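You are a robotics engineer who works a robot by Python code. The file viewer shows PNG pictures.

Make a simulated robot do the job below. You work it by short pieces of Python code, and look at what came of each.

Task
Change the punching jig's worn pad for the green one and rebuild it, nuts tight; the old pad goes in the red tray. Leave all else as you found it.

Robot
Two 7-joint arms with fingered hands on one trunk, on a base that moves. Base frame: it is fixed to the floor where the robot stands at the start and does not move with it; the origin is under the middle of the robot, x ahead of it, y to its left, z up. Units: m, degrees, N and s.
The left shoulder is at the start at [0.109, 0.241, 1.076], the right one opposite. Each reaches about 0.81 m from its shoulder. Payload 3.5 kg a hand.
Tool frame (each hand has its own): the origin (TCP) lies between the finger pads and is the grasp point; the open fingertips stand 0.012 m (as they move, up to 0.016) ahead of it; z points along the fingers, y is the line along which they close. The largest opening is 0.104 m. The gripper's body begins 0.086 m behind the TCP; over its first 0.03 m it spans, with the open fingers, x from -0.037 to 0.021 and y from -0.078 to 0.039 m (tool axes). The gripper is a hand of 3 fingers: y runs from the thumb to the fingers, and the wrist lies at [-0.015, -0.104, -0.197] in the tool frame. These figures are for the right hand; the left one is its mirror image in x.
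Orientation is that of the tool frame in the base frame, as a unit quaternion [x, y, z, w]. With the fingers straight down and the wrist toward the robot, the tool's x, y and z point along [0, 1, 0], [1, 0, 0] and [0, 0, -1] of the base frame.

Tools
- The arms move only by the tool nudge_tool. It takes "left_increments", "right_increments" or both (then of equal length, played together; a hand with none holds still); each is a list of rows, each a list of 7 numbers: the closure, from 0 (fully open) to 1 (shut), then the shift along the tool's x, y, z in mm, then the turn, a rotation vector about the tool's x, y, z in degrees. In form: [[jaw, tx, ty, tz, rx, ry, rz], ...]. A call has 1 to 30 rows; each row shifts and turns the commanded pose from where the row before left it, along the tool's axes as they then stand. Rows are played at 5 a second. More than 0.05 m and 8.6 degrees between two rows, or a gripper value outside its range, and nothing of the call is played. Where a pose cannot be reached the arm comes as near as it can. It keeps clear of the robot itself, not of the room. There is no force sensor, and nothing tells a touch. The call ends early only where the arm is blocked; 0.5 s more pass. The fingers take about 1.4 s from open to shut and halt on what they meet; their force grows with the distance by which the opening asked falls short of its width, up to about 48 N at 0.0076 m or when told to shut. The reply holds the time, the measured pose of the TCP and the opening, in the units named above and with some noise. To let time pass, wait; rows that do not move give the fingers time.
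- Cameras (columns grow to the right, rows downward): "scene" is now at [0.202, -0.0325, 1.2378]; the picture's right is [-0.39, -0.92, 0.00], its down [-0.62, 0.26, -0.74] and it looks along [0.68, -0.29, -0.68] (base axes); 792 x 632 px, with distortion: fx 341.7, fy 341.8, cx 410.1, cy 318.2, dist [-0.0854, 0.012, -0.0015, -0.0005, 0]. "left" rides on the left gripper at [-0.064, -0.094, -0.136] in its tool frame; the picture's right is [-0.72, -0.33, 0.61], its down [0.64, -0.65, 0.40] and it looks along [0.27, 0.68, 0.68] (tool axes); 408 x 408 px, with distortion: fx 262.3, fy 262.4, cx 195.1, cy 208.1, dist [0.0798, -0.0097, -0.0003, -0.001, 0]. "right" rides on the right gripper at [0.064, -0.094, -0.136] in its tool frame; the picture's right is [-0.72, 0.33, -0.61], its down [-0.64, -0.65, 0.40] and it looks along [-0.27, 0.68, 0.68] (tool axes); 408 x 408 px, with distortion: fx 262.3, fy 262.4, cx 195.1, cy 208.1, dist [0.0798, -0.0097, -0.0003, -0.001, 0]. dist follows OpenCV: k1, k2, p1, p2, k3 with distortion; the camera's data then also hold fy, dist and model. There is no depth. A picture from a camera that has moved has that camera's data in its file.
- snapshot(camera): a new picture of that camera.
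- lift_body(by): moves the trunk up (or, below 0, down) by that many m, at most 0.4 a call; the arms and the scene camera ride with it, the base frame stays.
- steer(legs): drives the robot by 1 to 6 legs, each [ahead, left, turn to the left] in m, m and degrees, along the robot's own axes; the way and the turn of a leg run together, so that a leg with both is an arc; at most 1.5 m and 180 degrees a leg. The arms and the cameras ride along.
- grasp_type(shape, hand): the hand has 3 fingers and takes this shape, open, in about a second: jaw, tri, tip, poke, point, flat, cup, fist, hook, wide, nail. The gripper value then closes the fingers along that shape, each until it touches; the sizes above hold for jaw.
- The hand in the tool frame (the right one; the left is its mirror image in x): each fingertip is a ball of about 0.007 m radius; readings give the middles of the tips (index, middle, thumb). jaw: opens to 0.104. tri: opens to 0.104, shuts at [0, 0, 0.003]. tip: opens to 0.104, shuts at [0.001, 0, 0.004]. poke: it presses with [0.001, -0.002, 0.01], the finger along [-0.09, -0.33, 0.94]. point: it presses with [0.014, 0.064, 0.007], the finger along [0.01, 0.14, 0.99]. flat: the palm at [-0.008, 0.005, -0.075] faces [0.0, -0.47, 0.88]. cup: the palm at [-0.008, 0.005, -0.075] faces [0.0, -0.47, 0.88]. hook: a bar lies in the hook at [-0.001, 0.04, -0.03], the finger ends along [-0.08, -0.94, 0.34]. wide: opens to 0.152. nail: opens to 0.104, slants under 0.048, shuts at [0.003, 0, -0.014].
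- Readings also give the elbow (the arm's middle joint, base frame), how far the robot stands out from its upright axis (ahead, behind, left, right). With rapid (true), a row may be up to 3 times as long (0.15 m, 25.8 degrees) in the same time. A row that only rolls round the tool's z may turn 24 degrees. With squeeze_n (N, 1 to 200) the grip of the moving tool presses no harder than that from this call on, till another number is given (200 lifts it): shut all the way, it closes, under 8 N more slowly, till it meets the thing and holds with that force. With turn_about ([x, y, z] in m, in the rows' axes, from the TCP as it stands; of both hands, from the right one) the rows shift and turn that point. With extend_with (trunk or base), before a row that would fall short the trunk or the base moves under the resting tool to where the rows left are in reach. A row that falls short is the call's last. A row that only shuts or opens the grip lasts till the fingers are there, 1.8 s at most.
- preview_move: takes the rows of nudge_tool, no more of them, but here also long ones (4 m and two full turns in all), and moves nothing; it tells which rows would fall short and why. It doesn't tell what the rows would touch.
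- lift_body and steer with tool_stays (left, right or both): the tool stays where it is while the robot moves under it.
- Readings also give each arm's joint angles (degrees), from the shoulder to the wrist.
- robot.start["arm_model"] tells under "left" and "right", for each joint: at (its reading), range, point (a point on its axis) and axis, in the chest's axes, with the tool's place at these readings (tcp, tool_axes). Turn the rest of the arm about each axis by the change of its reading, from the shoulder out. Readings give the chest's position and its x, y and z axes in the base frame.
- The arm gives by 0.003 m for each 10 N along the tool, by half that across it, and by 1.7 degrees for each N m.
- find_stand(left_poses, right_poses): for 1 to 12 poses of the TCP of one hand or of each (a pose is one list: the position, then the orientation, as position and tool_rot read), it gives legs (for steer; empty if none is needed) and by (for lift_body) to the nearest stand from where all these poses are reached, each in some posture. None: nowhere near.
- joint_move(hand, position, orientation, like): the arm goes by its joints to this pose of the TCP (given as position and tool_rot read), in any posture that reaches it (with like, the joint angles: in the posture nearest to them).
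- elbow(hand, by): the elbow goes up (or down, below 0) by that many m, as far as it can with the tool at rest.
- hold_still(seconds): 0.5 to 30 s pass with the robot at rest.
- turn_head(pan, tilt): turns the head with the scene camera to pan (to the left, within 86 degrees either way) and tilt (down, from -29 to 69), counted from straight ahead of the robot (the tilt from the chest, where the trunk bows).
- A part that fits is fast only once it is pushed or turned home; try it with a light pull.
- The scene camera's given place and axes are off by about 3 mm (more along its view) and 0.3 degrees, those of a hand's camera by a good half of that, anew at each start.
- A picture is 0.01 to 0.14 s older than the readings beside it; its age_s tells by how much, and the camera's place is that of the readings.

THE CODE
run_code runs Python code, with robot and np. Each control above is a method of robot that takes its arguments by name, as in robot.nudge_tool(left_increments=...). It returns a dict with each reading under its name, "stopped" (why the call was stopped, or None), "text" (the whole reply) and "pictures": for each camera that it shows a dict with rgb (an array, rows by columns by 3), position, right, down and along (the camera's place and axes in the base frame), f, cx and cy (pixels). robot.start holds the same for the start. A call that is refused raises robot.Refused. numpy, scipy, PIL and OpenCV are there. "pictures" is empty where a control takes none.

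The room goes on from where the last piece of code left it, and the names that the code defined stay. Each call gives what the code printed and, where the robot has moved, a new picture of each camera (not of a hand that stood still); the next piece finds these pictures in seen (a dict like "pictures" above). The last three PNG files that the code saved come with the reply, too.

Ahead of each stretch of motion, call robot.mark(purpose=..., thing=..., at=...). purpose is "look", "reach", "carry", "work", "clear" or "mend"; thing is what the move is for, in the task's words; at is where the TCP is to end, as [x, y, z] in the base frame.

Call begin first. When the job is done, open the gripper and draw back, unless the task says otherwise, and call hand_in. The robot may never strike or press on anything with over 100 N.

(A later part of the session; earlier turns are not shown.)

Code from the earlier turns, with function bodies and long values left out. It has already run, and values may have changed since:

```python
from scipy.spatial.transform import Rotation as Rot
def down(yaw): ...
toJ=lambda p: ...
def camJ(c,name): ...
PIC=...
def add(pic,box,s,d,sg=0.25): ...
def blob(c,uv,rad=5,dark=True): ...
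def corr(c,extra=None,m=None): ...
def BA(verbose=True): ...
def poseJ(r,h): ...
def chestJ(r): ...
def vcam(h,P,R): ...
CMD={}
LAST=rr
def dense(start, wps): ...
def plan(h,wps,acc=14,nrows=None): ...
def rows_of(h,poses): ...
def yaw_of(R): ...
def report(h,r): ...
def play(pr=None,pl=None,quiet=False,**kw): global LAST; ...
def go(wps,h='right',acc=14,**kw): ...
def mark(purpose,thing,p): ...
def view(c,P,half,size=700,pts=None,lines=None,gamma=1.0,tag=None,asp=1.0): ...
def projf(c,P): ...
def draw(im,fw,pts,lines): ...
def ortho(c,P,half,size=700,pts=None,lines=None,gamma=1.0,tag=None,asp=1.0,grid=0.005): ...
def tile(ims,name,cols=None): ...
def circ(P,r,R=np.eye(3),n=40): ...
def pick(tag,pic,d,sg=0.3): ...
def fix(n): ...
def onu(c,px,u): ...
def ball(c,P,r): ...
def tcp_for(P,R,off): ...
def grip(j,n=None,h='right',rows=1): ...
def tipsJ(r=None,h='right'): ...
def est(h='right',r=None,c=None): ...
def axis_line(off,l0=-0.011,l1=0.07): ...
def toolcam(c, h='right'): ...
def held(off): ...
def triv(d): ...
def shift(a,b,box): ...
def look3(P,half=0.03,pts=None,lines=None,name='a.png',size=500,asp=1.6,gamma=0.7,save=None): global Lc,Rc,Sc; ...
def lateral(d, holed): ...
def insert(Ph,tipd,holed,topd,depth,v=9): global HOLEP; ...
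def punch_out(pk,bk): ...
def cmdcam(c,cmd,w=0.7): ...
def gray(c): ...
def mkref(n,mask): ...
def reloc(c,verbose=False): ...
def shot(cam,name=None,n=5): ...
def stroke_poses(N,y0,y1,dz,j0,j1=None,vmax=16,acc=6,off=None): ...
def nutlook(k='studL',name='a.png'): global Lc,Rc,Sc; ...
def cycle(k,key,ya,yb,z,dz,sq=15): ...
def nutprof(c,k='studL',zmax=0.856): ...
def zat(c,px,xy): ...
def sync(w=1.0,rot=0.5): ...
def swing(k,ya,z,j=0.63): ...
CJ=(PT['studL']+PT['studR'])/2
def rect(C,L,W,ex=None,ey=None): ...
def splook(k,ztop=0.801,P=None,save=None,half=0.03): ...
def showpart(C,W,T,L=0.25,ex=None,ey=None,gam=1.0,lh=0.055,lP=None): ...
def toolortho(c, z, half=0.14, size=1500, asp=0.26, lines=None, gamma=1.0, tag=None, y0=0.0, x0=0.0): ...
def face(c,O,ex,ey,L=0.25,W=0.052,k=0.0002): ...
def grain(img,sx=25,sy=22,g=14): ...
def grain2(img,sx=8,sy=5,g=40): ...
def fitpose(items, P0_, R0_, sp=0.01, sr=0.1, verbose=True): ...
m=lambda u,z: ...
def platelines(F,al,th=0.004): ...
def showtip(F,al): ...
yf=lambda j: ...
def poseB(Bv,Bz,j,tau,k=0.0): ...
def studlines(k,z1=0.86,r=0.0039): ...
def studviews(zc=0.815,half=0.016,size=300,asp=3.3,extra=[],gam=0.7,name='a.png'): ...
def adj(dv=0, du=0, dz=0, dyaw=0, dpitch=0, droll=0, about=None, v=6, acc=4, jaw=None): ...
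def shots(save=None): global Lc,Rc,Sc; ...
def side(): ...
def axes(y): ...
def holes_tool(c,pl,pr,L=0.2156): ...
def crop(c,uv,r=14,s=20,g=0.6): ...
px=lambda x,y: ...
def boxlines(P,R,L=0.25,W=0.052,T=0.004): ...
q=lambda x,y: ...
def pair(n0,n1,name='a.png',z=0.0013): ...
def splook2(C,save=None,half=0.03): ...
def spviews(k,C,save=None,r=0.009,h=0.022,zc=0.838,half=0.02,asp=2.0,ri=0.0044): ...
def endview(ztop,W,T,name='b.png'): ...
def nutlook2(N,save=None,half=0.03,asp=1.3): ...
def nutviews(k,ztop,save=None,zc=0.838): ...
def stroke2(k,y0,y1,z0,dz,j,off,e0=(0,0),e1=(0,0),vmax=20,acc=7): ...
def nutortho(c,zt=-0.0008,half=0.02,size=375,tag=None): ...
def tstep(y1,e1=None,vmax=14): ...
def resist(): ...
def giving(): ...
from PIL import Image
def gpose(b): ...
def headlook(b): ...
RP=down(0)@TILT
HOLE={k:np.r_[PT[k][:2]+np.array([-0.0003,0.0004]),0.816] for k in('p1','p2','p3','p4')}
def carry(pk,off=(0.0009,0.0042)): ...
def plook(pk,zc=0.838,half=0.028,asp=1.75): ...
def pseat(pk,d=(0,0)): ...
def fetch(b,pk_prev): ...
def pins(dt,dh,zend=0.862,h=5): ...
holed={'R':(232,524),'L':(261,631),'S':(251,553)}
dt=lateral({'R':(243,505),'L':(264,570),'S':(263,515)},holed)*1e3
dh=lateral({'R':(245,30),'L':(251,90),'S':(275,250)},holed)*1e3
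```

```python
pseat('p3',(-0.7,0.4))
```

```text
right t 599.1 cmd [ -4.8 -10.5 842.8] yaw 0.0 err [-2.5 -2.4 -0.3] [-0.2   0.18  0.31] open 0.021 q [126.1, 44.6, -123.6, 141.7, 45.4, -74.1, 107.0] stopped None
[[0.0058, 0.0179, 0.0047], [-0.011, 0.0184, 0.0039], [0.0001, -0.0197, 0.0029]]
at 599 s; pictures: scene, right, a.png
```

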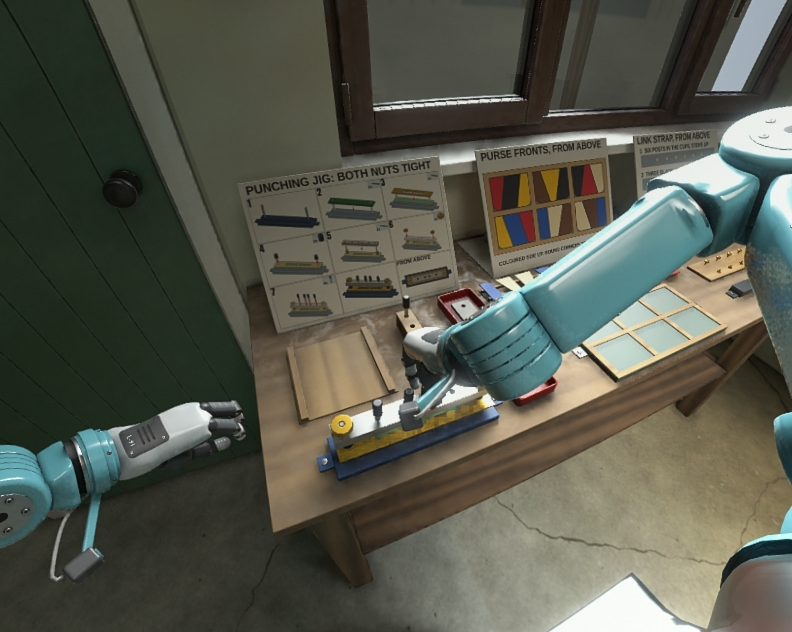

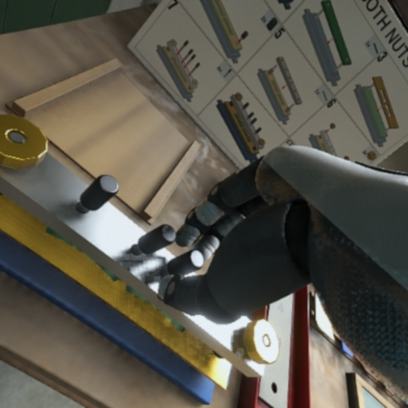

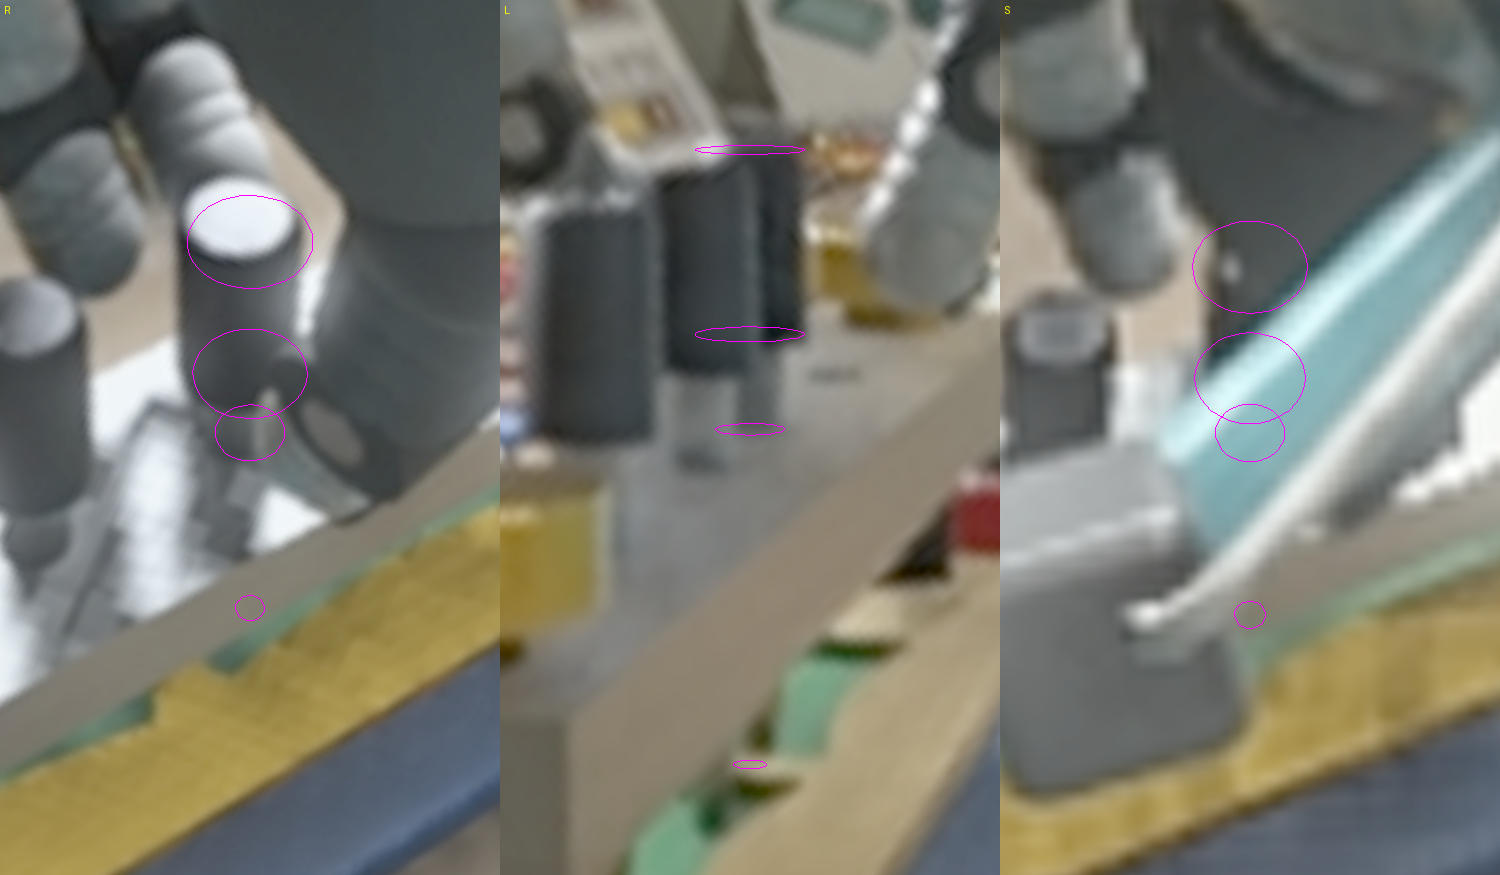

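```python
OFFP=np.array([-0.0016,0.0018,0.0])
fetch('b4','p3')
```

```text
right t 602.7 cmd [219.6 -78.7 814.7] yaw 60.0 err [-2.1 -1.9 -0.5] [ 0.19 -0.07  0.02] open 0.0209 q [101.1, 36.8, -99.2, 56.4, 125.0, -52.3, -54.0] stopped None
[[0.0059, 0.0193, 0.0045], [-0.011, 0.0184, 0.0039], [0.0001, -0.0197, 0.0029]]
at 603 s; pictures: scene, right, a.png, b.png
```

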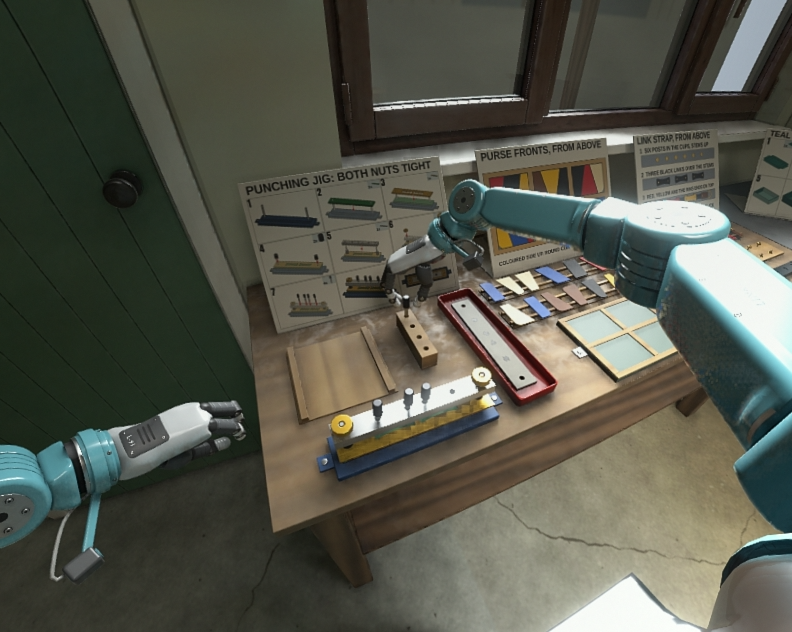

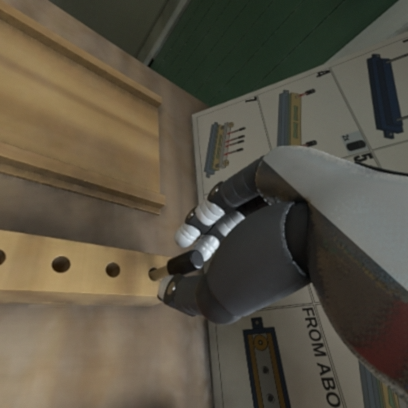

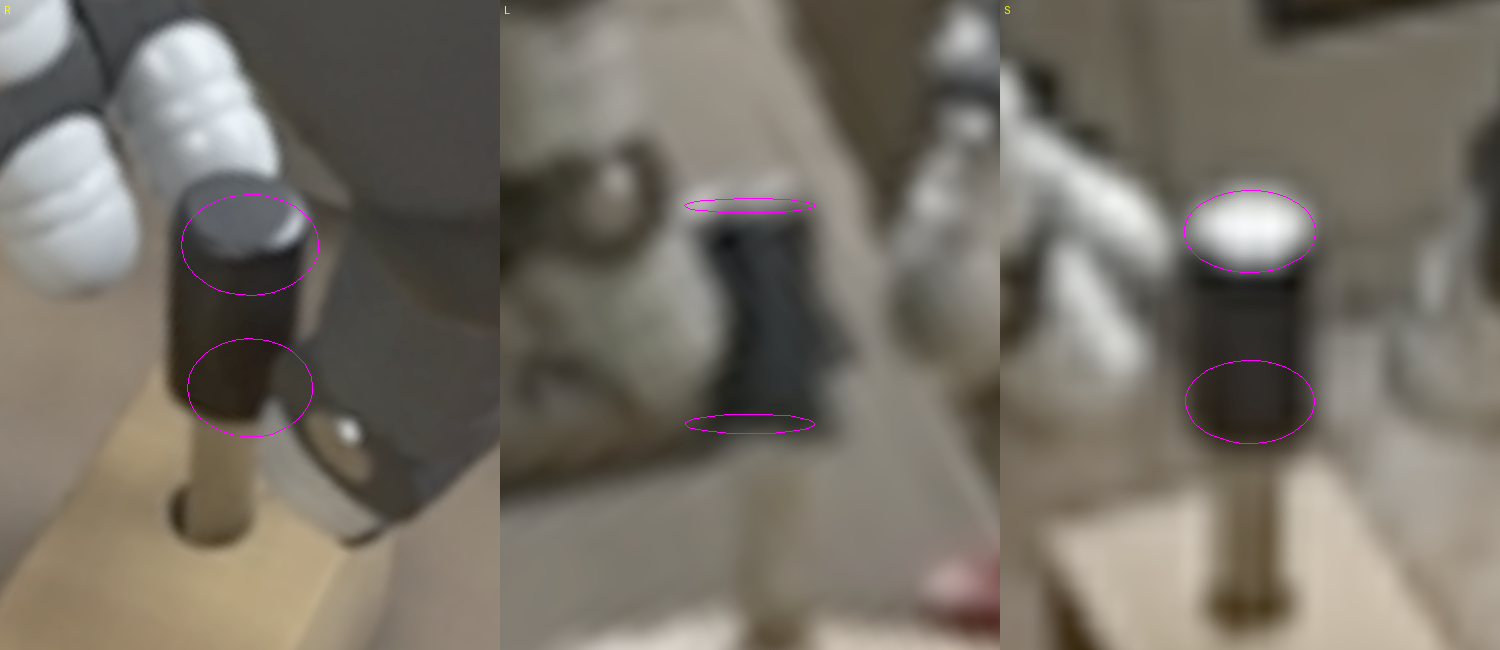

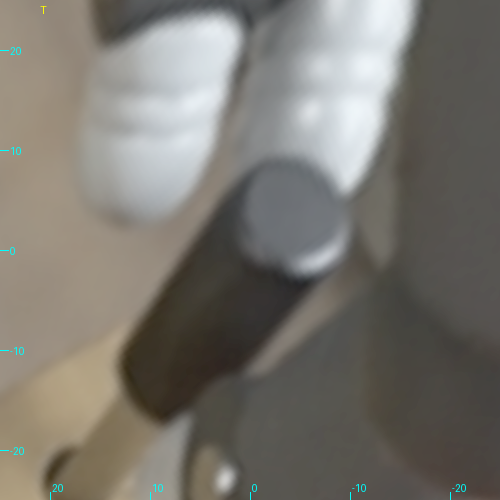

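```python
P,R,j=CMD['right'];d=R@np.array([-0.0017,0.0,0]);d[2]=0
r=play([(P+d,R,j),(P+d,R,1.0)],squeeze_n=12)
headlook('b4')
```

```text
right t 603.9 cmd [221.  -79.6 814.7] yaw 60.0 err [-2.4 -2.1 -1.2] [ 0.19 -0.07  0.02] open 0.0053 q [100.9, 36.4, -99.0, 55.5, 125.2, -52.7, -54.4] stopped None
[[0.0056, 0.0058, 0.0035], [-0.0108, 0.0116, 0.0041], [0.0001, -0.0103, 0.0022]]
at 604 s; pictures: scene, right, a.png, b.png
```

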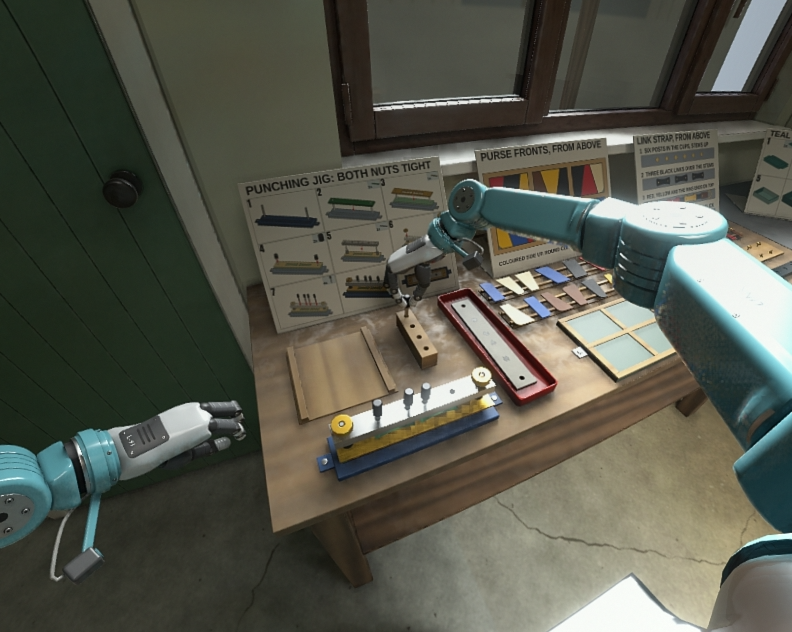

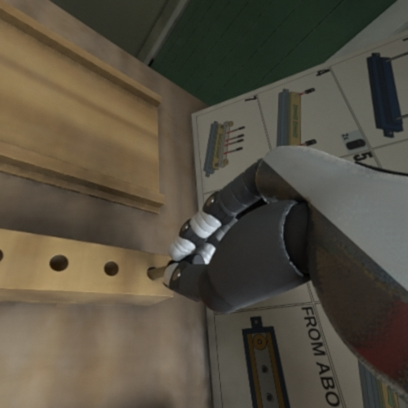

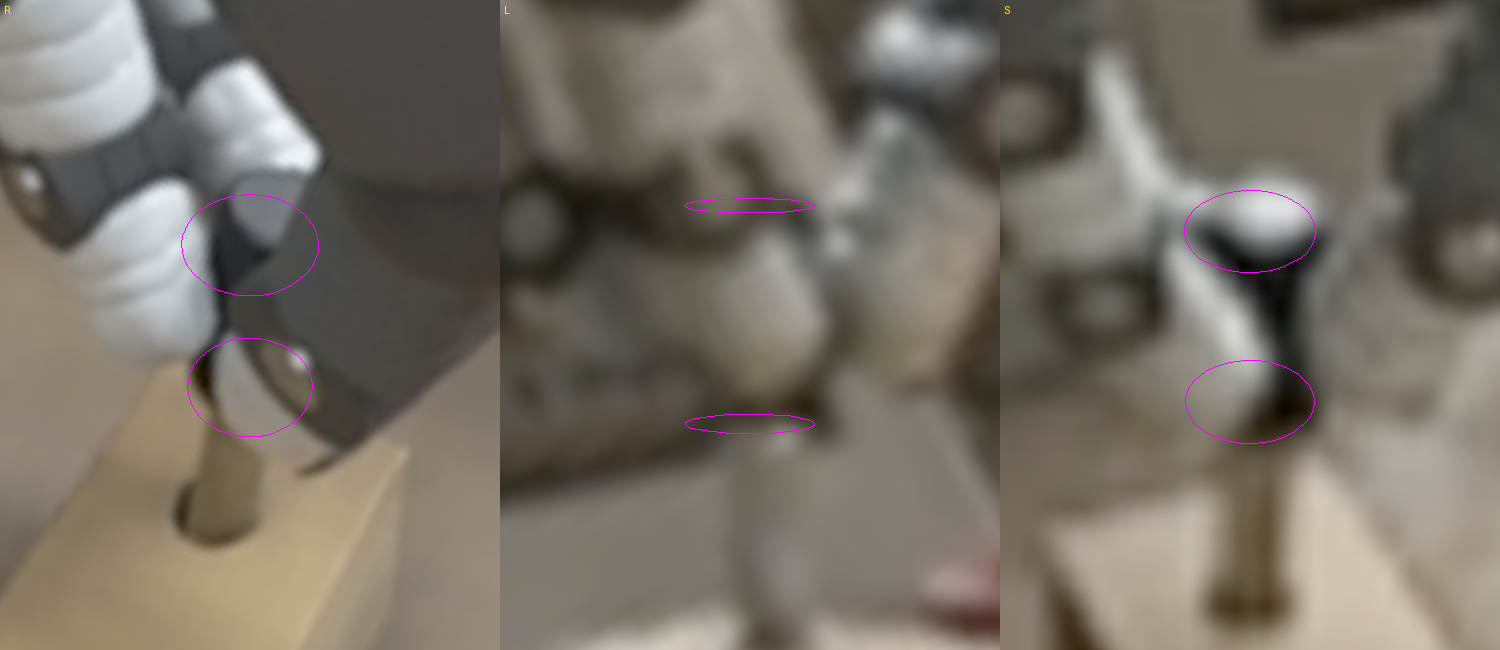

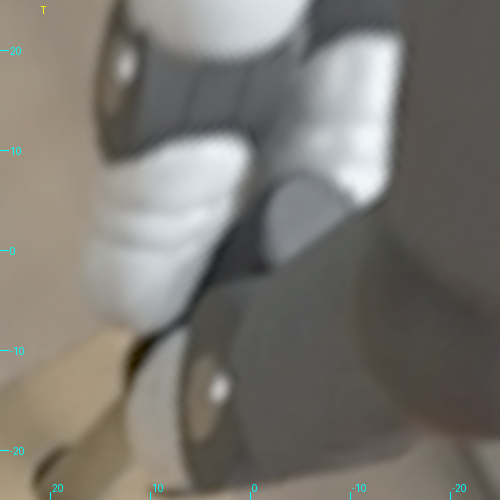

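```python
RP0=RP.copy()
RP=RP0@Rot.from_euler('y',-5.5,degrees=True).as_matrix()
tipT=np.array([0.0038,-0.0006,0.068]);print((RP@tipT*1e3).round(1),(RP@np.array([-0.0055,0.0012,0.004])*1e3).round(1))
off=-(RP@tipT)[:2]+np.array([0.0026,0.0024])
carry('p4',off);plook('p4')
```

```text
[  1.2  -2.7 -68. ] [ 1.3 -5.9 -3.4]
right t 607.7 cmd [ -3.8 -54.1 890.5] yaw 0.0 err [-2.7 -2.9 -1. ] [0.16 0.25 0.45] open 0.0047 q [136.6, 52.8, -121.5, 143.6, 57.5, -76.7, 93.3] stopped None
[[0.0066, 0.003, 0.0029], [-0.0104, 0.0124, 0.004], [-0.0001, -0.0084, 0.0019]]
at 608 s; pictures: scene, right, a.png
```

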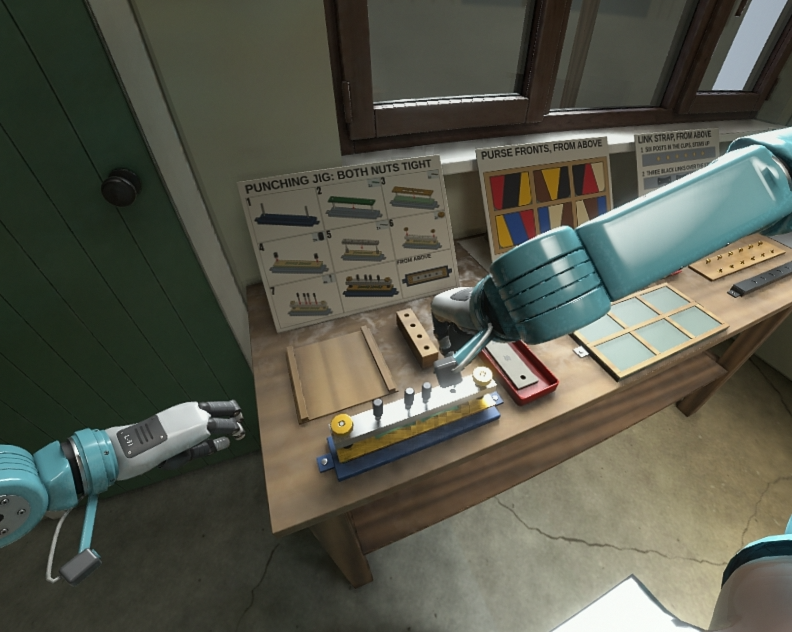

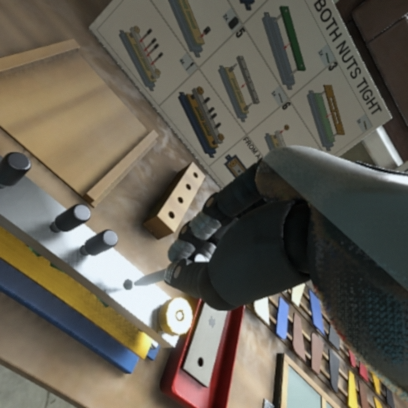

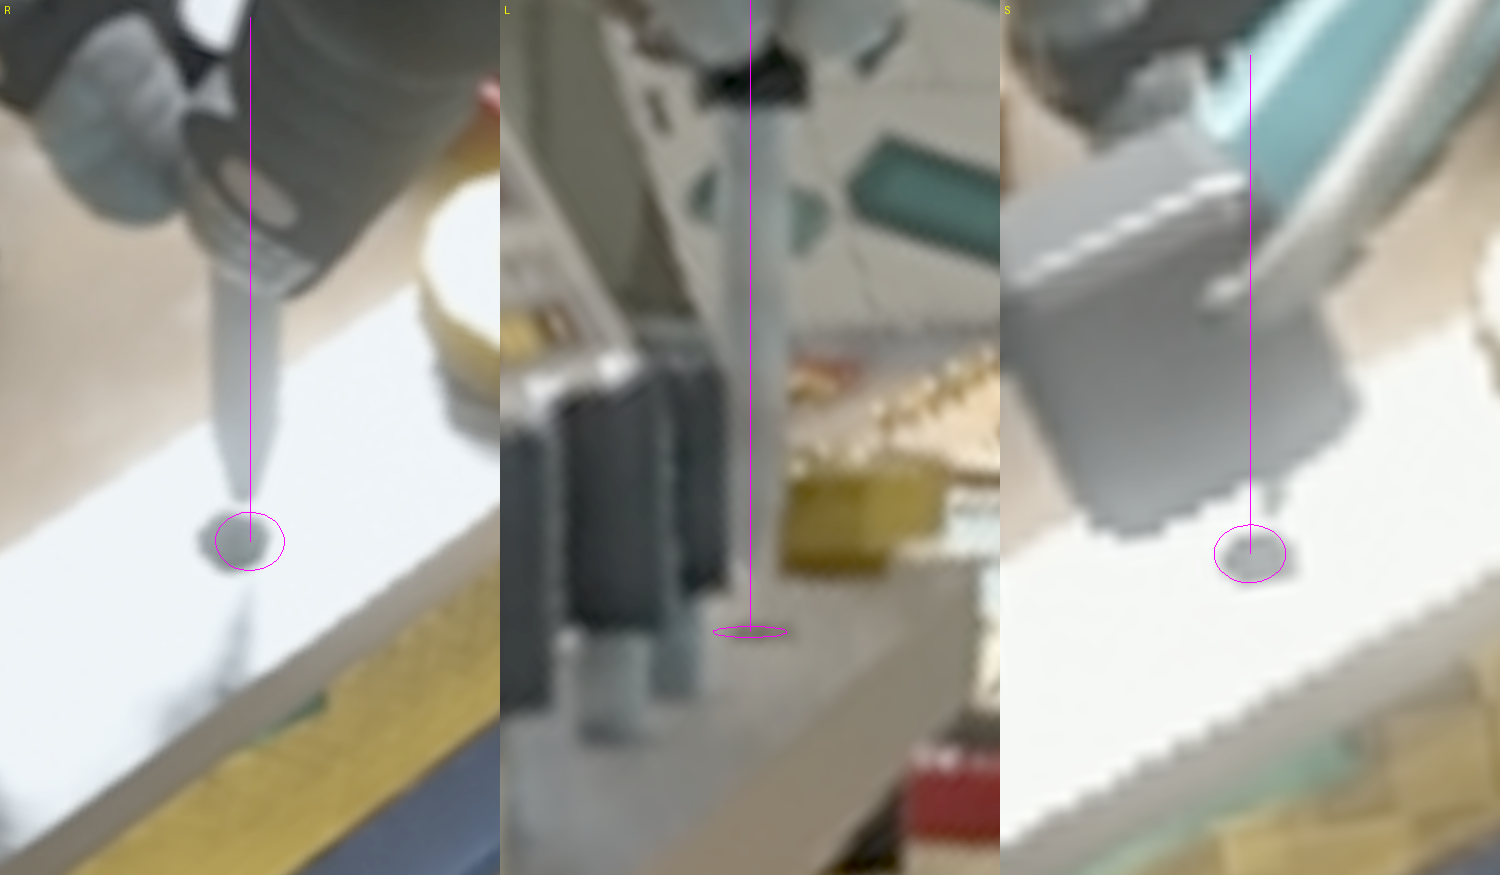

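```python
HOLEP=HOLE['p4']
holed={'R':(234,542),'L':(261,631),'S':(258,560)}
dt=lateral({'R':(244,498),'L':(255,580),'S':(272,510)},holed)*1e3
dh=lateral({'R':(244,30),'L':(253,90)},holed)*1e3
print(dt,dh)
assert np.abs(dt).max()<2.8 and np.abs(dh).max()<3.5
pins(dt[:2],dh[:2],h=6);plook('p4',zc=0.825)
```

```text
[ 1.1826 -2.6055  0.    ] [ 1.4882 -3.0515  0.    ]
right t 609.4 cmd [ -5.2 -51.1 862. ] yaw 0.0 err [-1.7 -1.8 -0.8] [0.07 0.32 0.52] open 0.0051 q [131.3, 51.2, -123.3, 143.6, 50.8, -76.9, 97.0] stopped None
[[0.0066, 0.003, 0.0029], [-0.0104, 0.0124, 0.004], [-0.0001, -0.0084, 0.0019]]
at 609 s; pictures: scene, right, a.png
```

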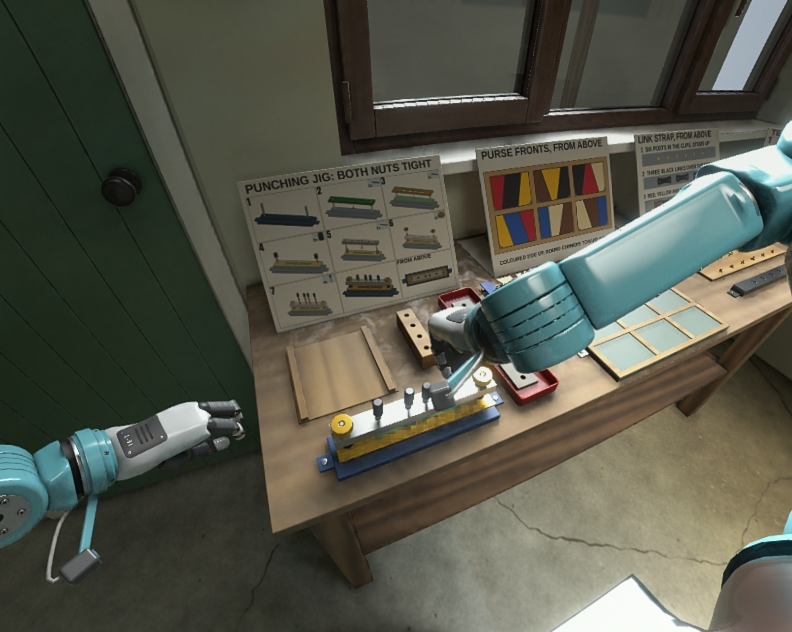

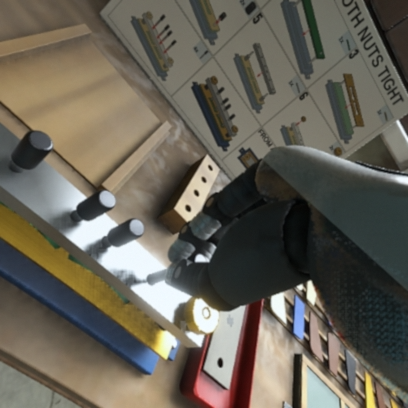

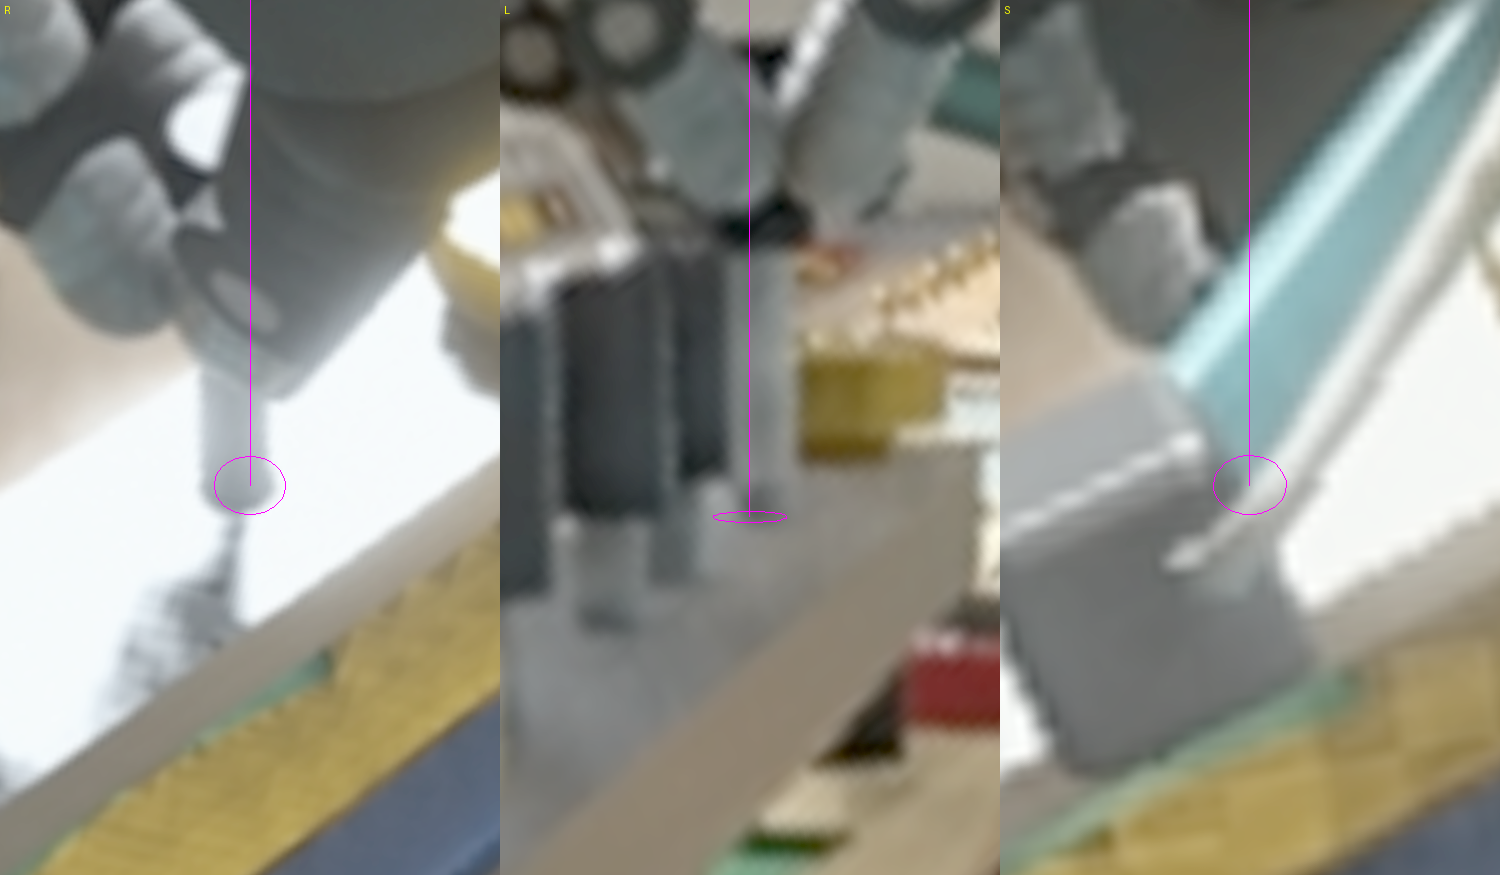

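```python
pseat('p4',(0.0,-0.7))
```

```text
right t 611.6 cmd [ -5.2 -51.8 842.8] yaw 0.0 err [-2.  -3.3 -0.4] [0.01 0.21 0.04] open 0.0233 q [128.9, 50.3, -125.6, 143.3, 46.5, -76.6, 99.7] stopped None
[[0.006, 0.0178, 0.0042], [-0.0116, 0.0179, 0.0044], [0.0004, -0.0192, 0.0017]]
at 612 s; pictures: scene, right, a.png
```

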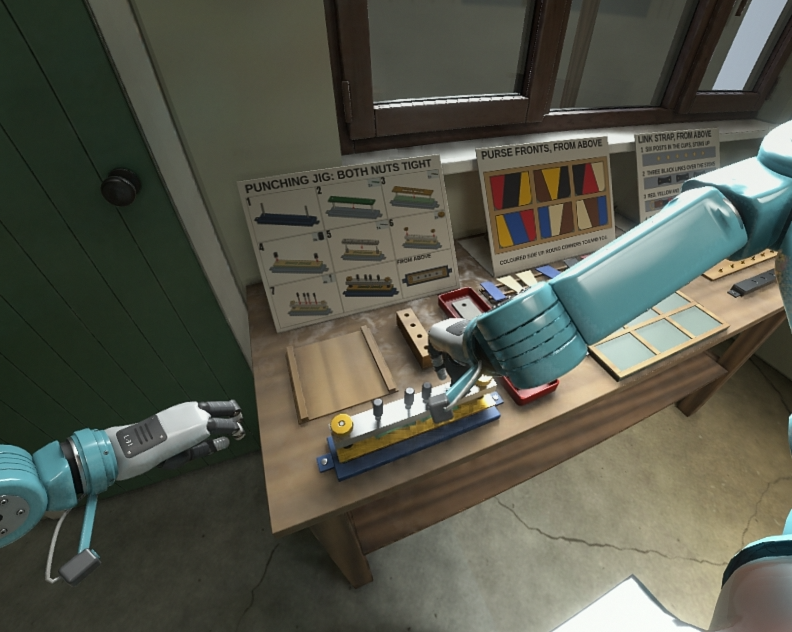

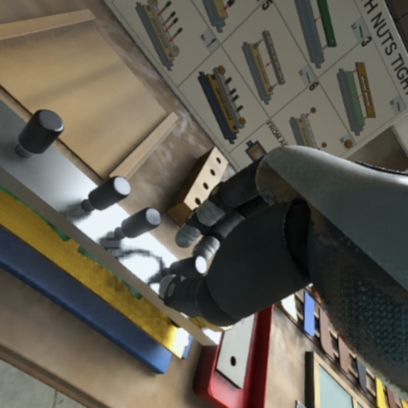

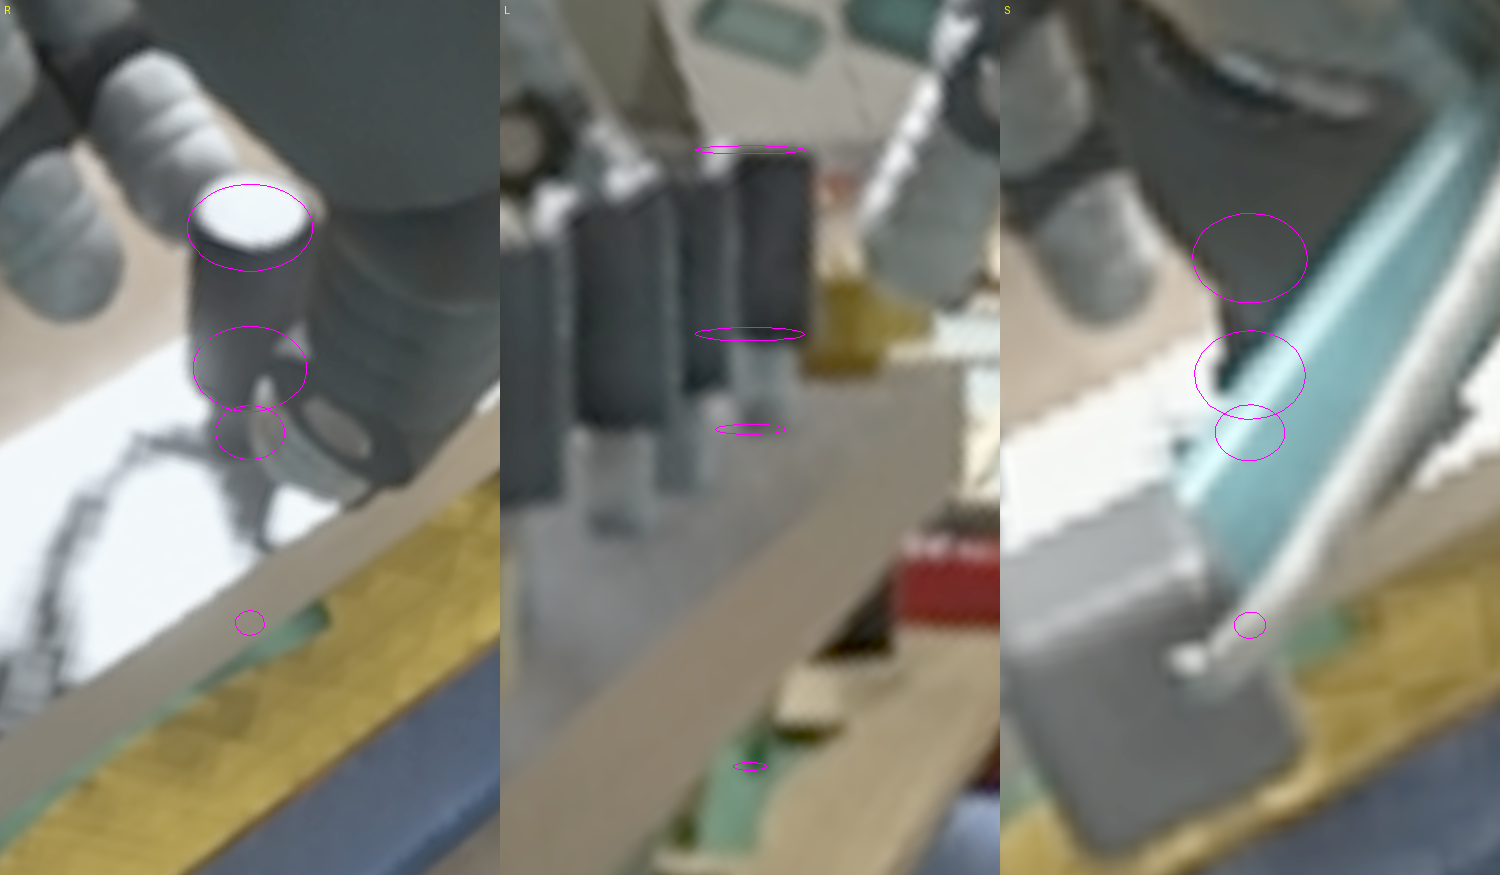

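```python
RP=RP0
P=CMD['right'][0].copy();T=np.array([-0.02,-0.21,0.965])
wps=[dict(p=P+[0,0,0.05],v=22,r=0.018),dict(p=T,R=down(35),jaw=0.0,v=36)]
pp=plan('right',wps,9)
print(robot.preview_move(right_increments=rows_of('right',pp))['text'][:400])
print(list(PIC.keys())[:30])
```

```text
every row is in reach
right fingertips at the last pose, as now bent (base frame): [[0.596, -0.411, 0.96], [0.602, -0.427, 0.96], [0.564, -0.431, 0.962]]
['S0', 'S1', 'R0', 'R1', 'L0', 'L1', 'S2', 'R2', 'L2', 'R3', 'R4', 'R5', 'R7', 'R8', 'R9', 'Gp2', 'Hb2', 'Gp1', 'Hb1', 'R10', 'R11', 'R12', 'R13', 'R14', 'L14', 'S14', 'Rbar0', 'Rbar1', 'Rbar2', 'Rbar3']
at 612 s; pictures: scene
```

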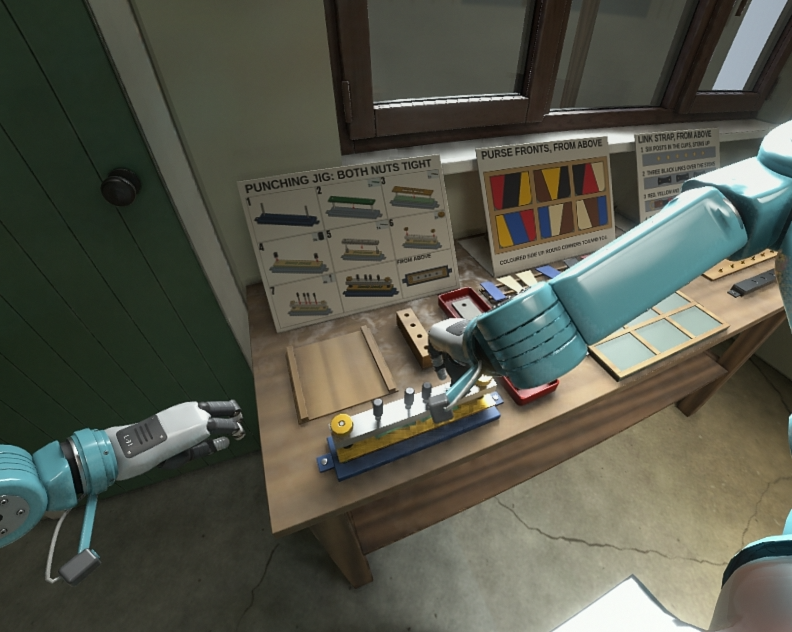

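```python
mark('clear','punching jig',T)
play(pp)
Sf=shot('scene','Sfin',12);Lf=shot('left','Lfin',12);Rf=shot('right','Rfin',8)
C=np.r_[CJ[:2],0.80]
tile([view(PIC['S1'],C,0.16,750,asp=0.65,gamma=0.85,tag='S start'),view(Sf,C,0.16,750,asp=0.65,gamma=0.85,tag='S now')],'a.png')
tile([view(PIC['L2'],C+[0,0.04,0],0.085,750,asp=1.0,gamma=0.7,tag='L start'),view(Lf,C+[0,0.04,0],0.085,750,asp=1.0,gamma=0.7,tag='L now')],'b.png')
print('nuts now',nutprof(Lf,'studL'),nutprof(Lf,'studR'),'start',nutprof(PIC['L2'],'studL'),nutprof(PIC['L2'],'studR'))
```

```text
right t 614.3 cmd [ -20. -210.  965.] yaw 35.0 err [-0.4 -4.6 -0.9] [ 0.11 -0.04  0.01] open 0.0929 q [149.7, 94.7, -114.4, 122.6, 101.7, -72.0, -4.8] stopped None
nuts now (np.float64(817.3), np.float64(830.4)) (np.float64(817.5), np.float64(831.2)) start (np.float64(818.9), np.float64(831.8)) (np.float64(819.0), np.float64(832.1))
at 614 s; pictures: scene, right, a.png, b.png
```

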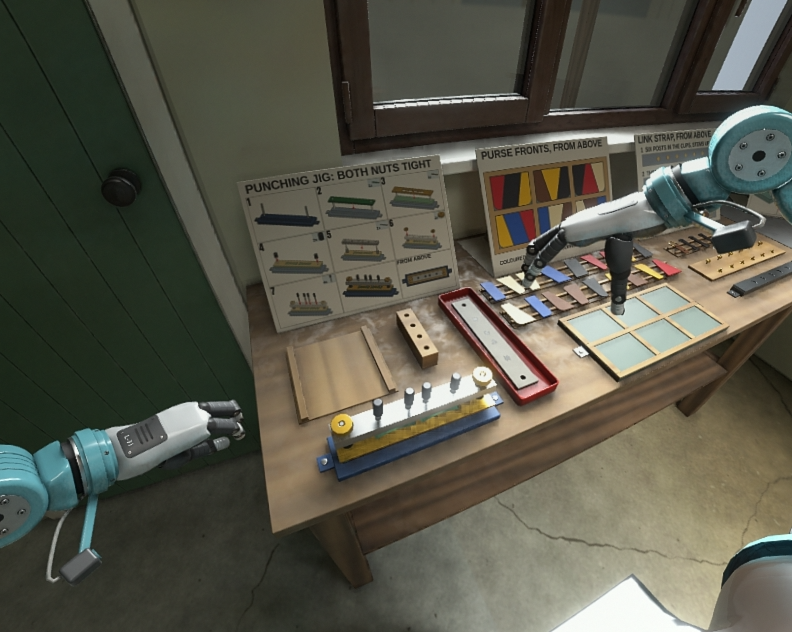

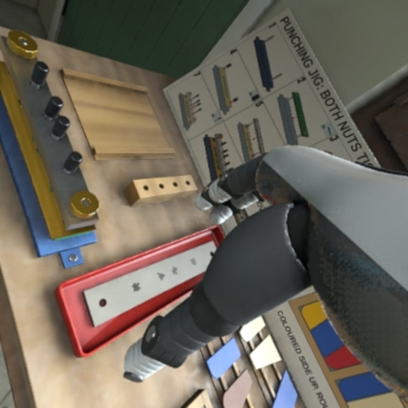

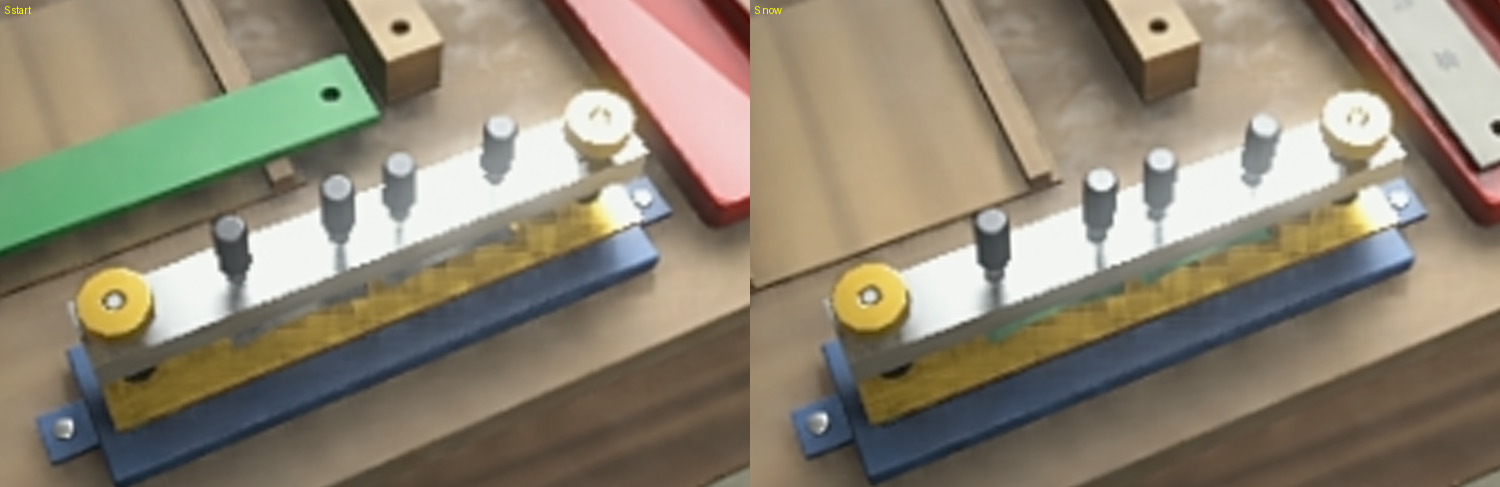

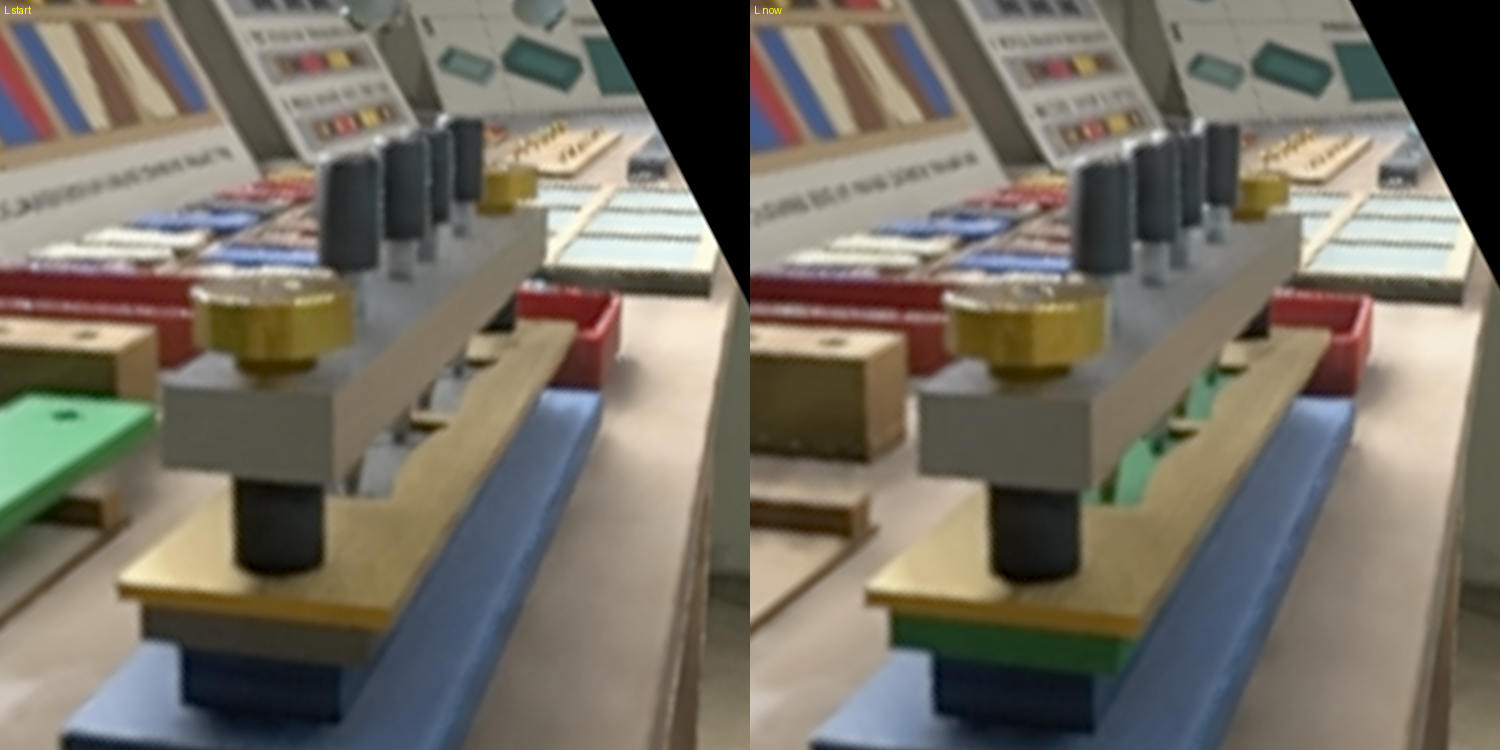

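```python
C=np.array([0.13,-0.12,0.745])
a=ortho(PIC['S1'],C,0.42,1400,asp=0.5,grid=0.05,gamma=0.85);b=ortho(Sf,C,0.42,1400,asp=0.5,grid=0.05,gamma=0.85)
im=Image.new('RGB',(1400,1400));im.paste(a,(0,0));im.paste(b,(0,700));im.save('a.png')
p,R,j=CMD['left'];print(p,R.round(2),j)
print(toJ(LAST['left_elbow']),toJ(np.array(robot.start['left_position'])) )
Tl=p+np.array([-0.07,0.02,0.10])
pl=plan('left',[dict(p=p+[-0.02,0.01,0.05],v=25,jaw=0.6),dict(p=Tl,jaw=0.0,v=25)],8)
print(robot.preview_move(left_increments=rows_of('left',pl))['text'][:400])
```

```text
[0.045 0.255 0.815] [[ 0.91  0.21  0.36]
 [ 0.33 -0.89 -0.32]
 [ 0.26  0.41 -0.88]] 0.92
[-0.2088  0.636   0.9629] [-0.1405  0.2706  1.0715]
every row is in reach
left fingertips at the last pose, as now bent (base frame): [[0.671, 0.042, 0.914], [0.688, 0.044, 0.919], [0.676, 0.064, 0.907]]
at 614 s; pictures: scene, a.png
```

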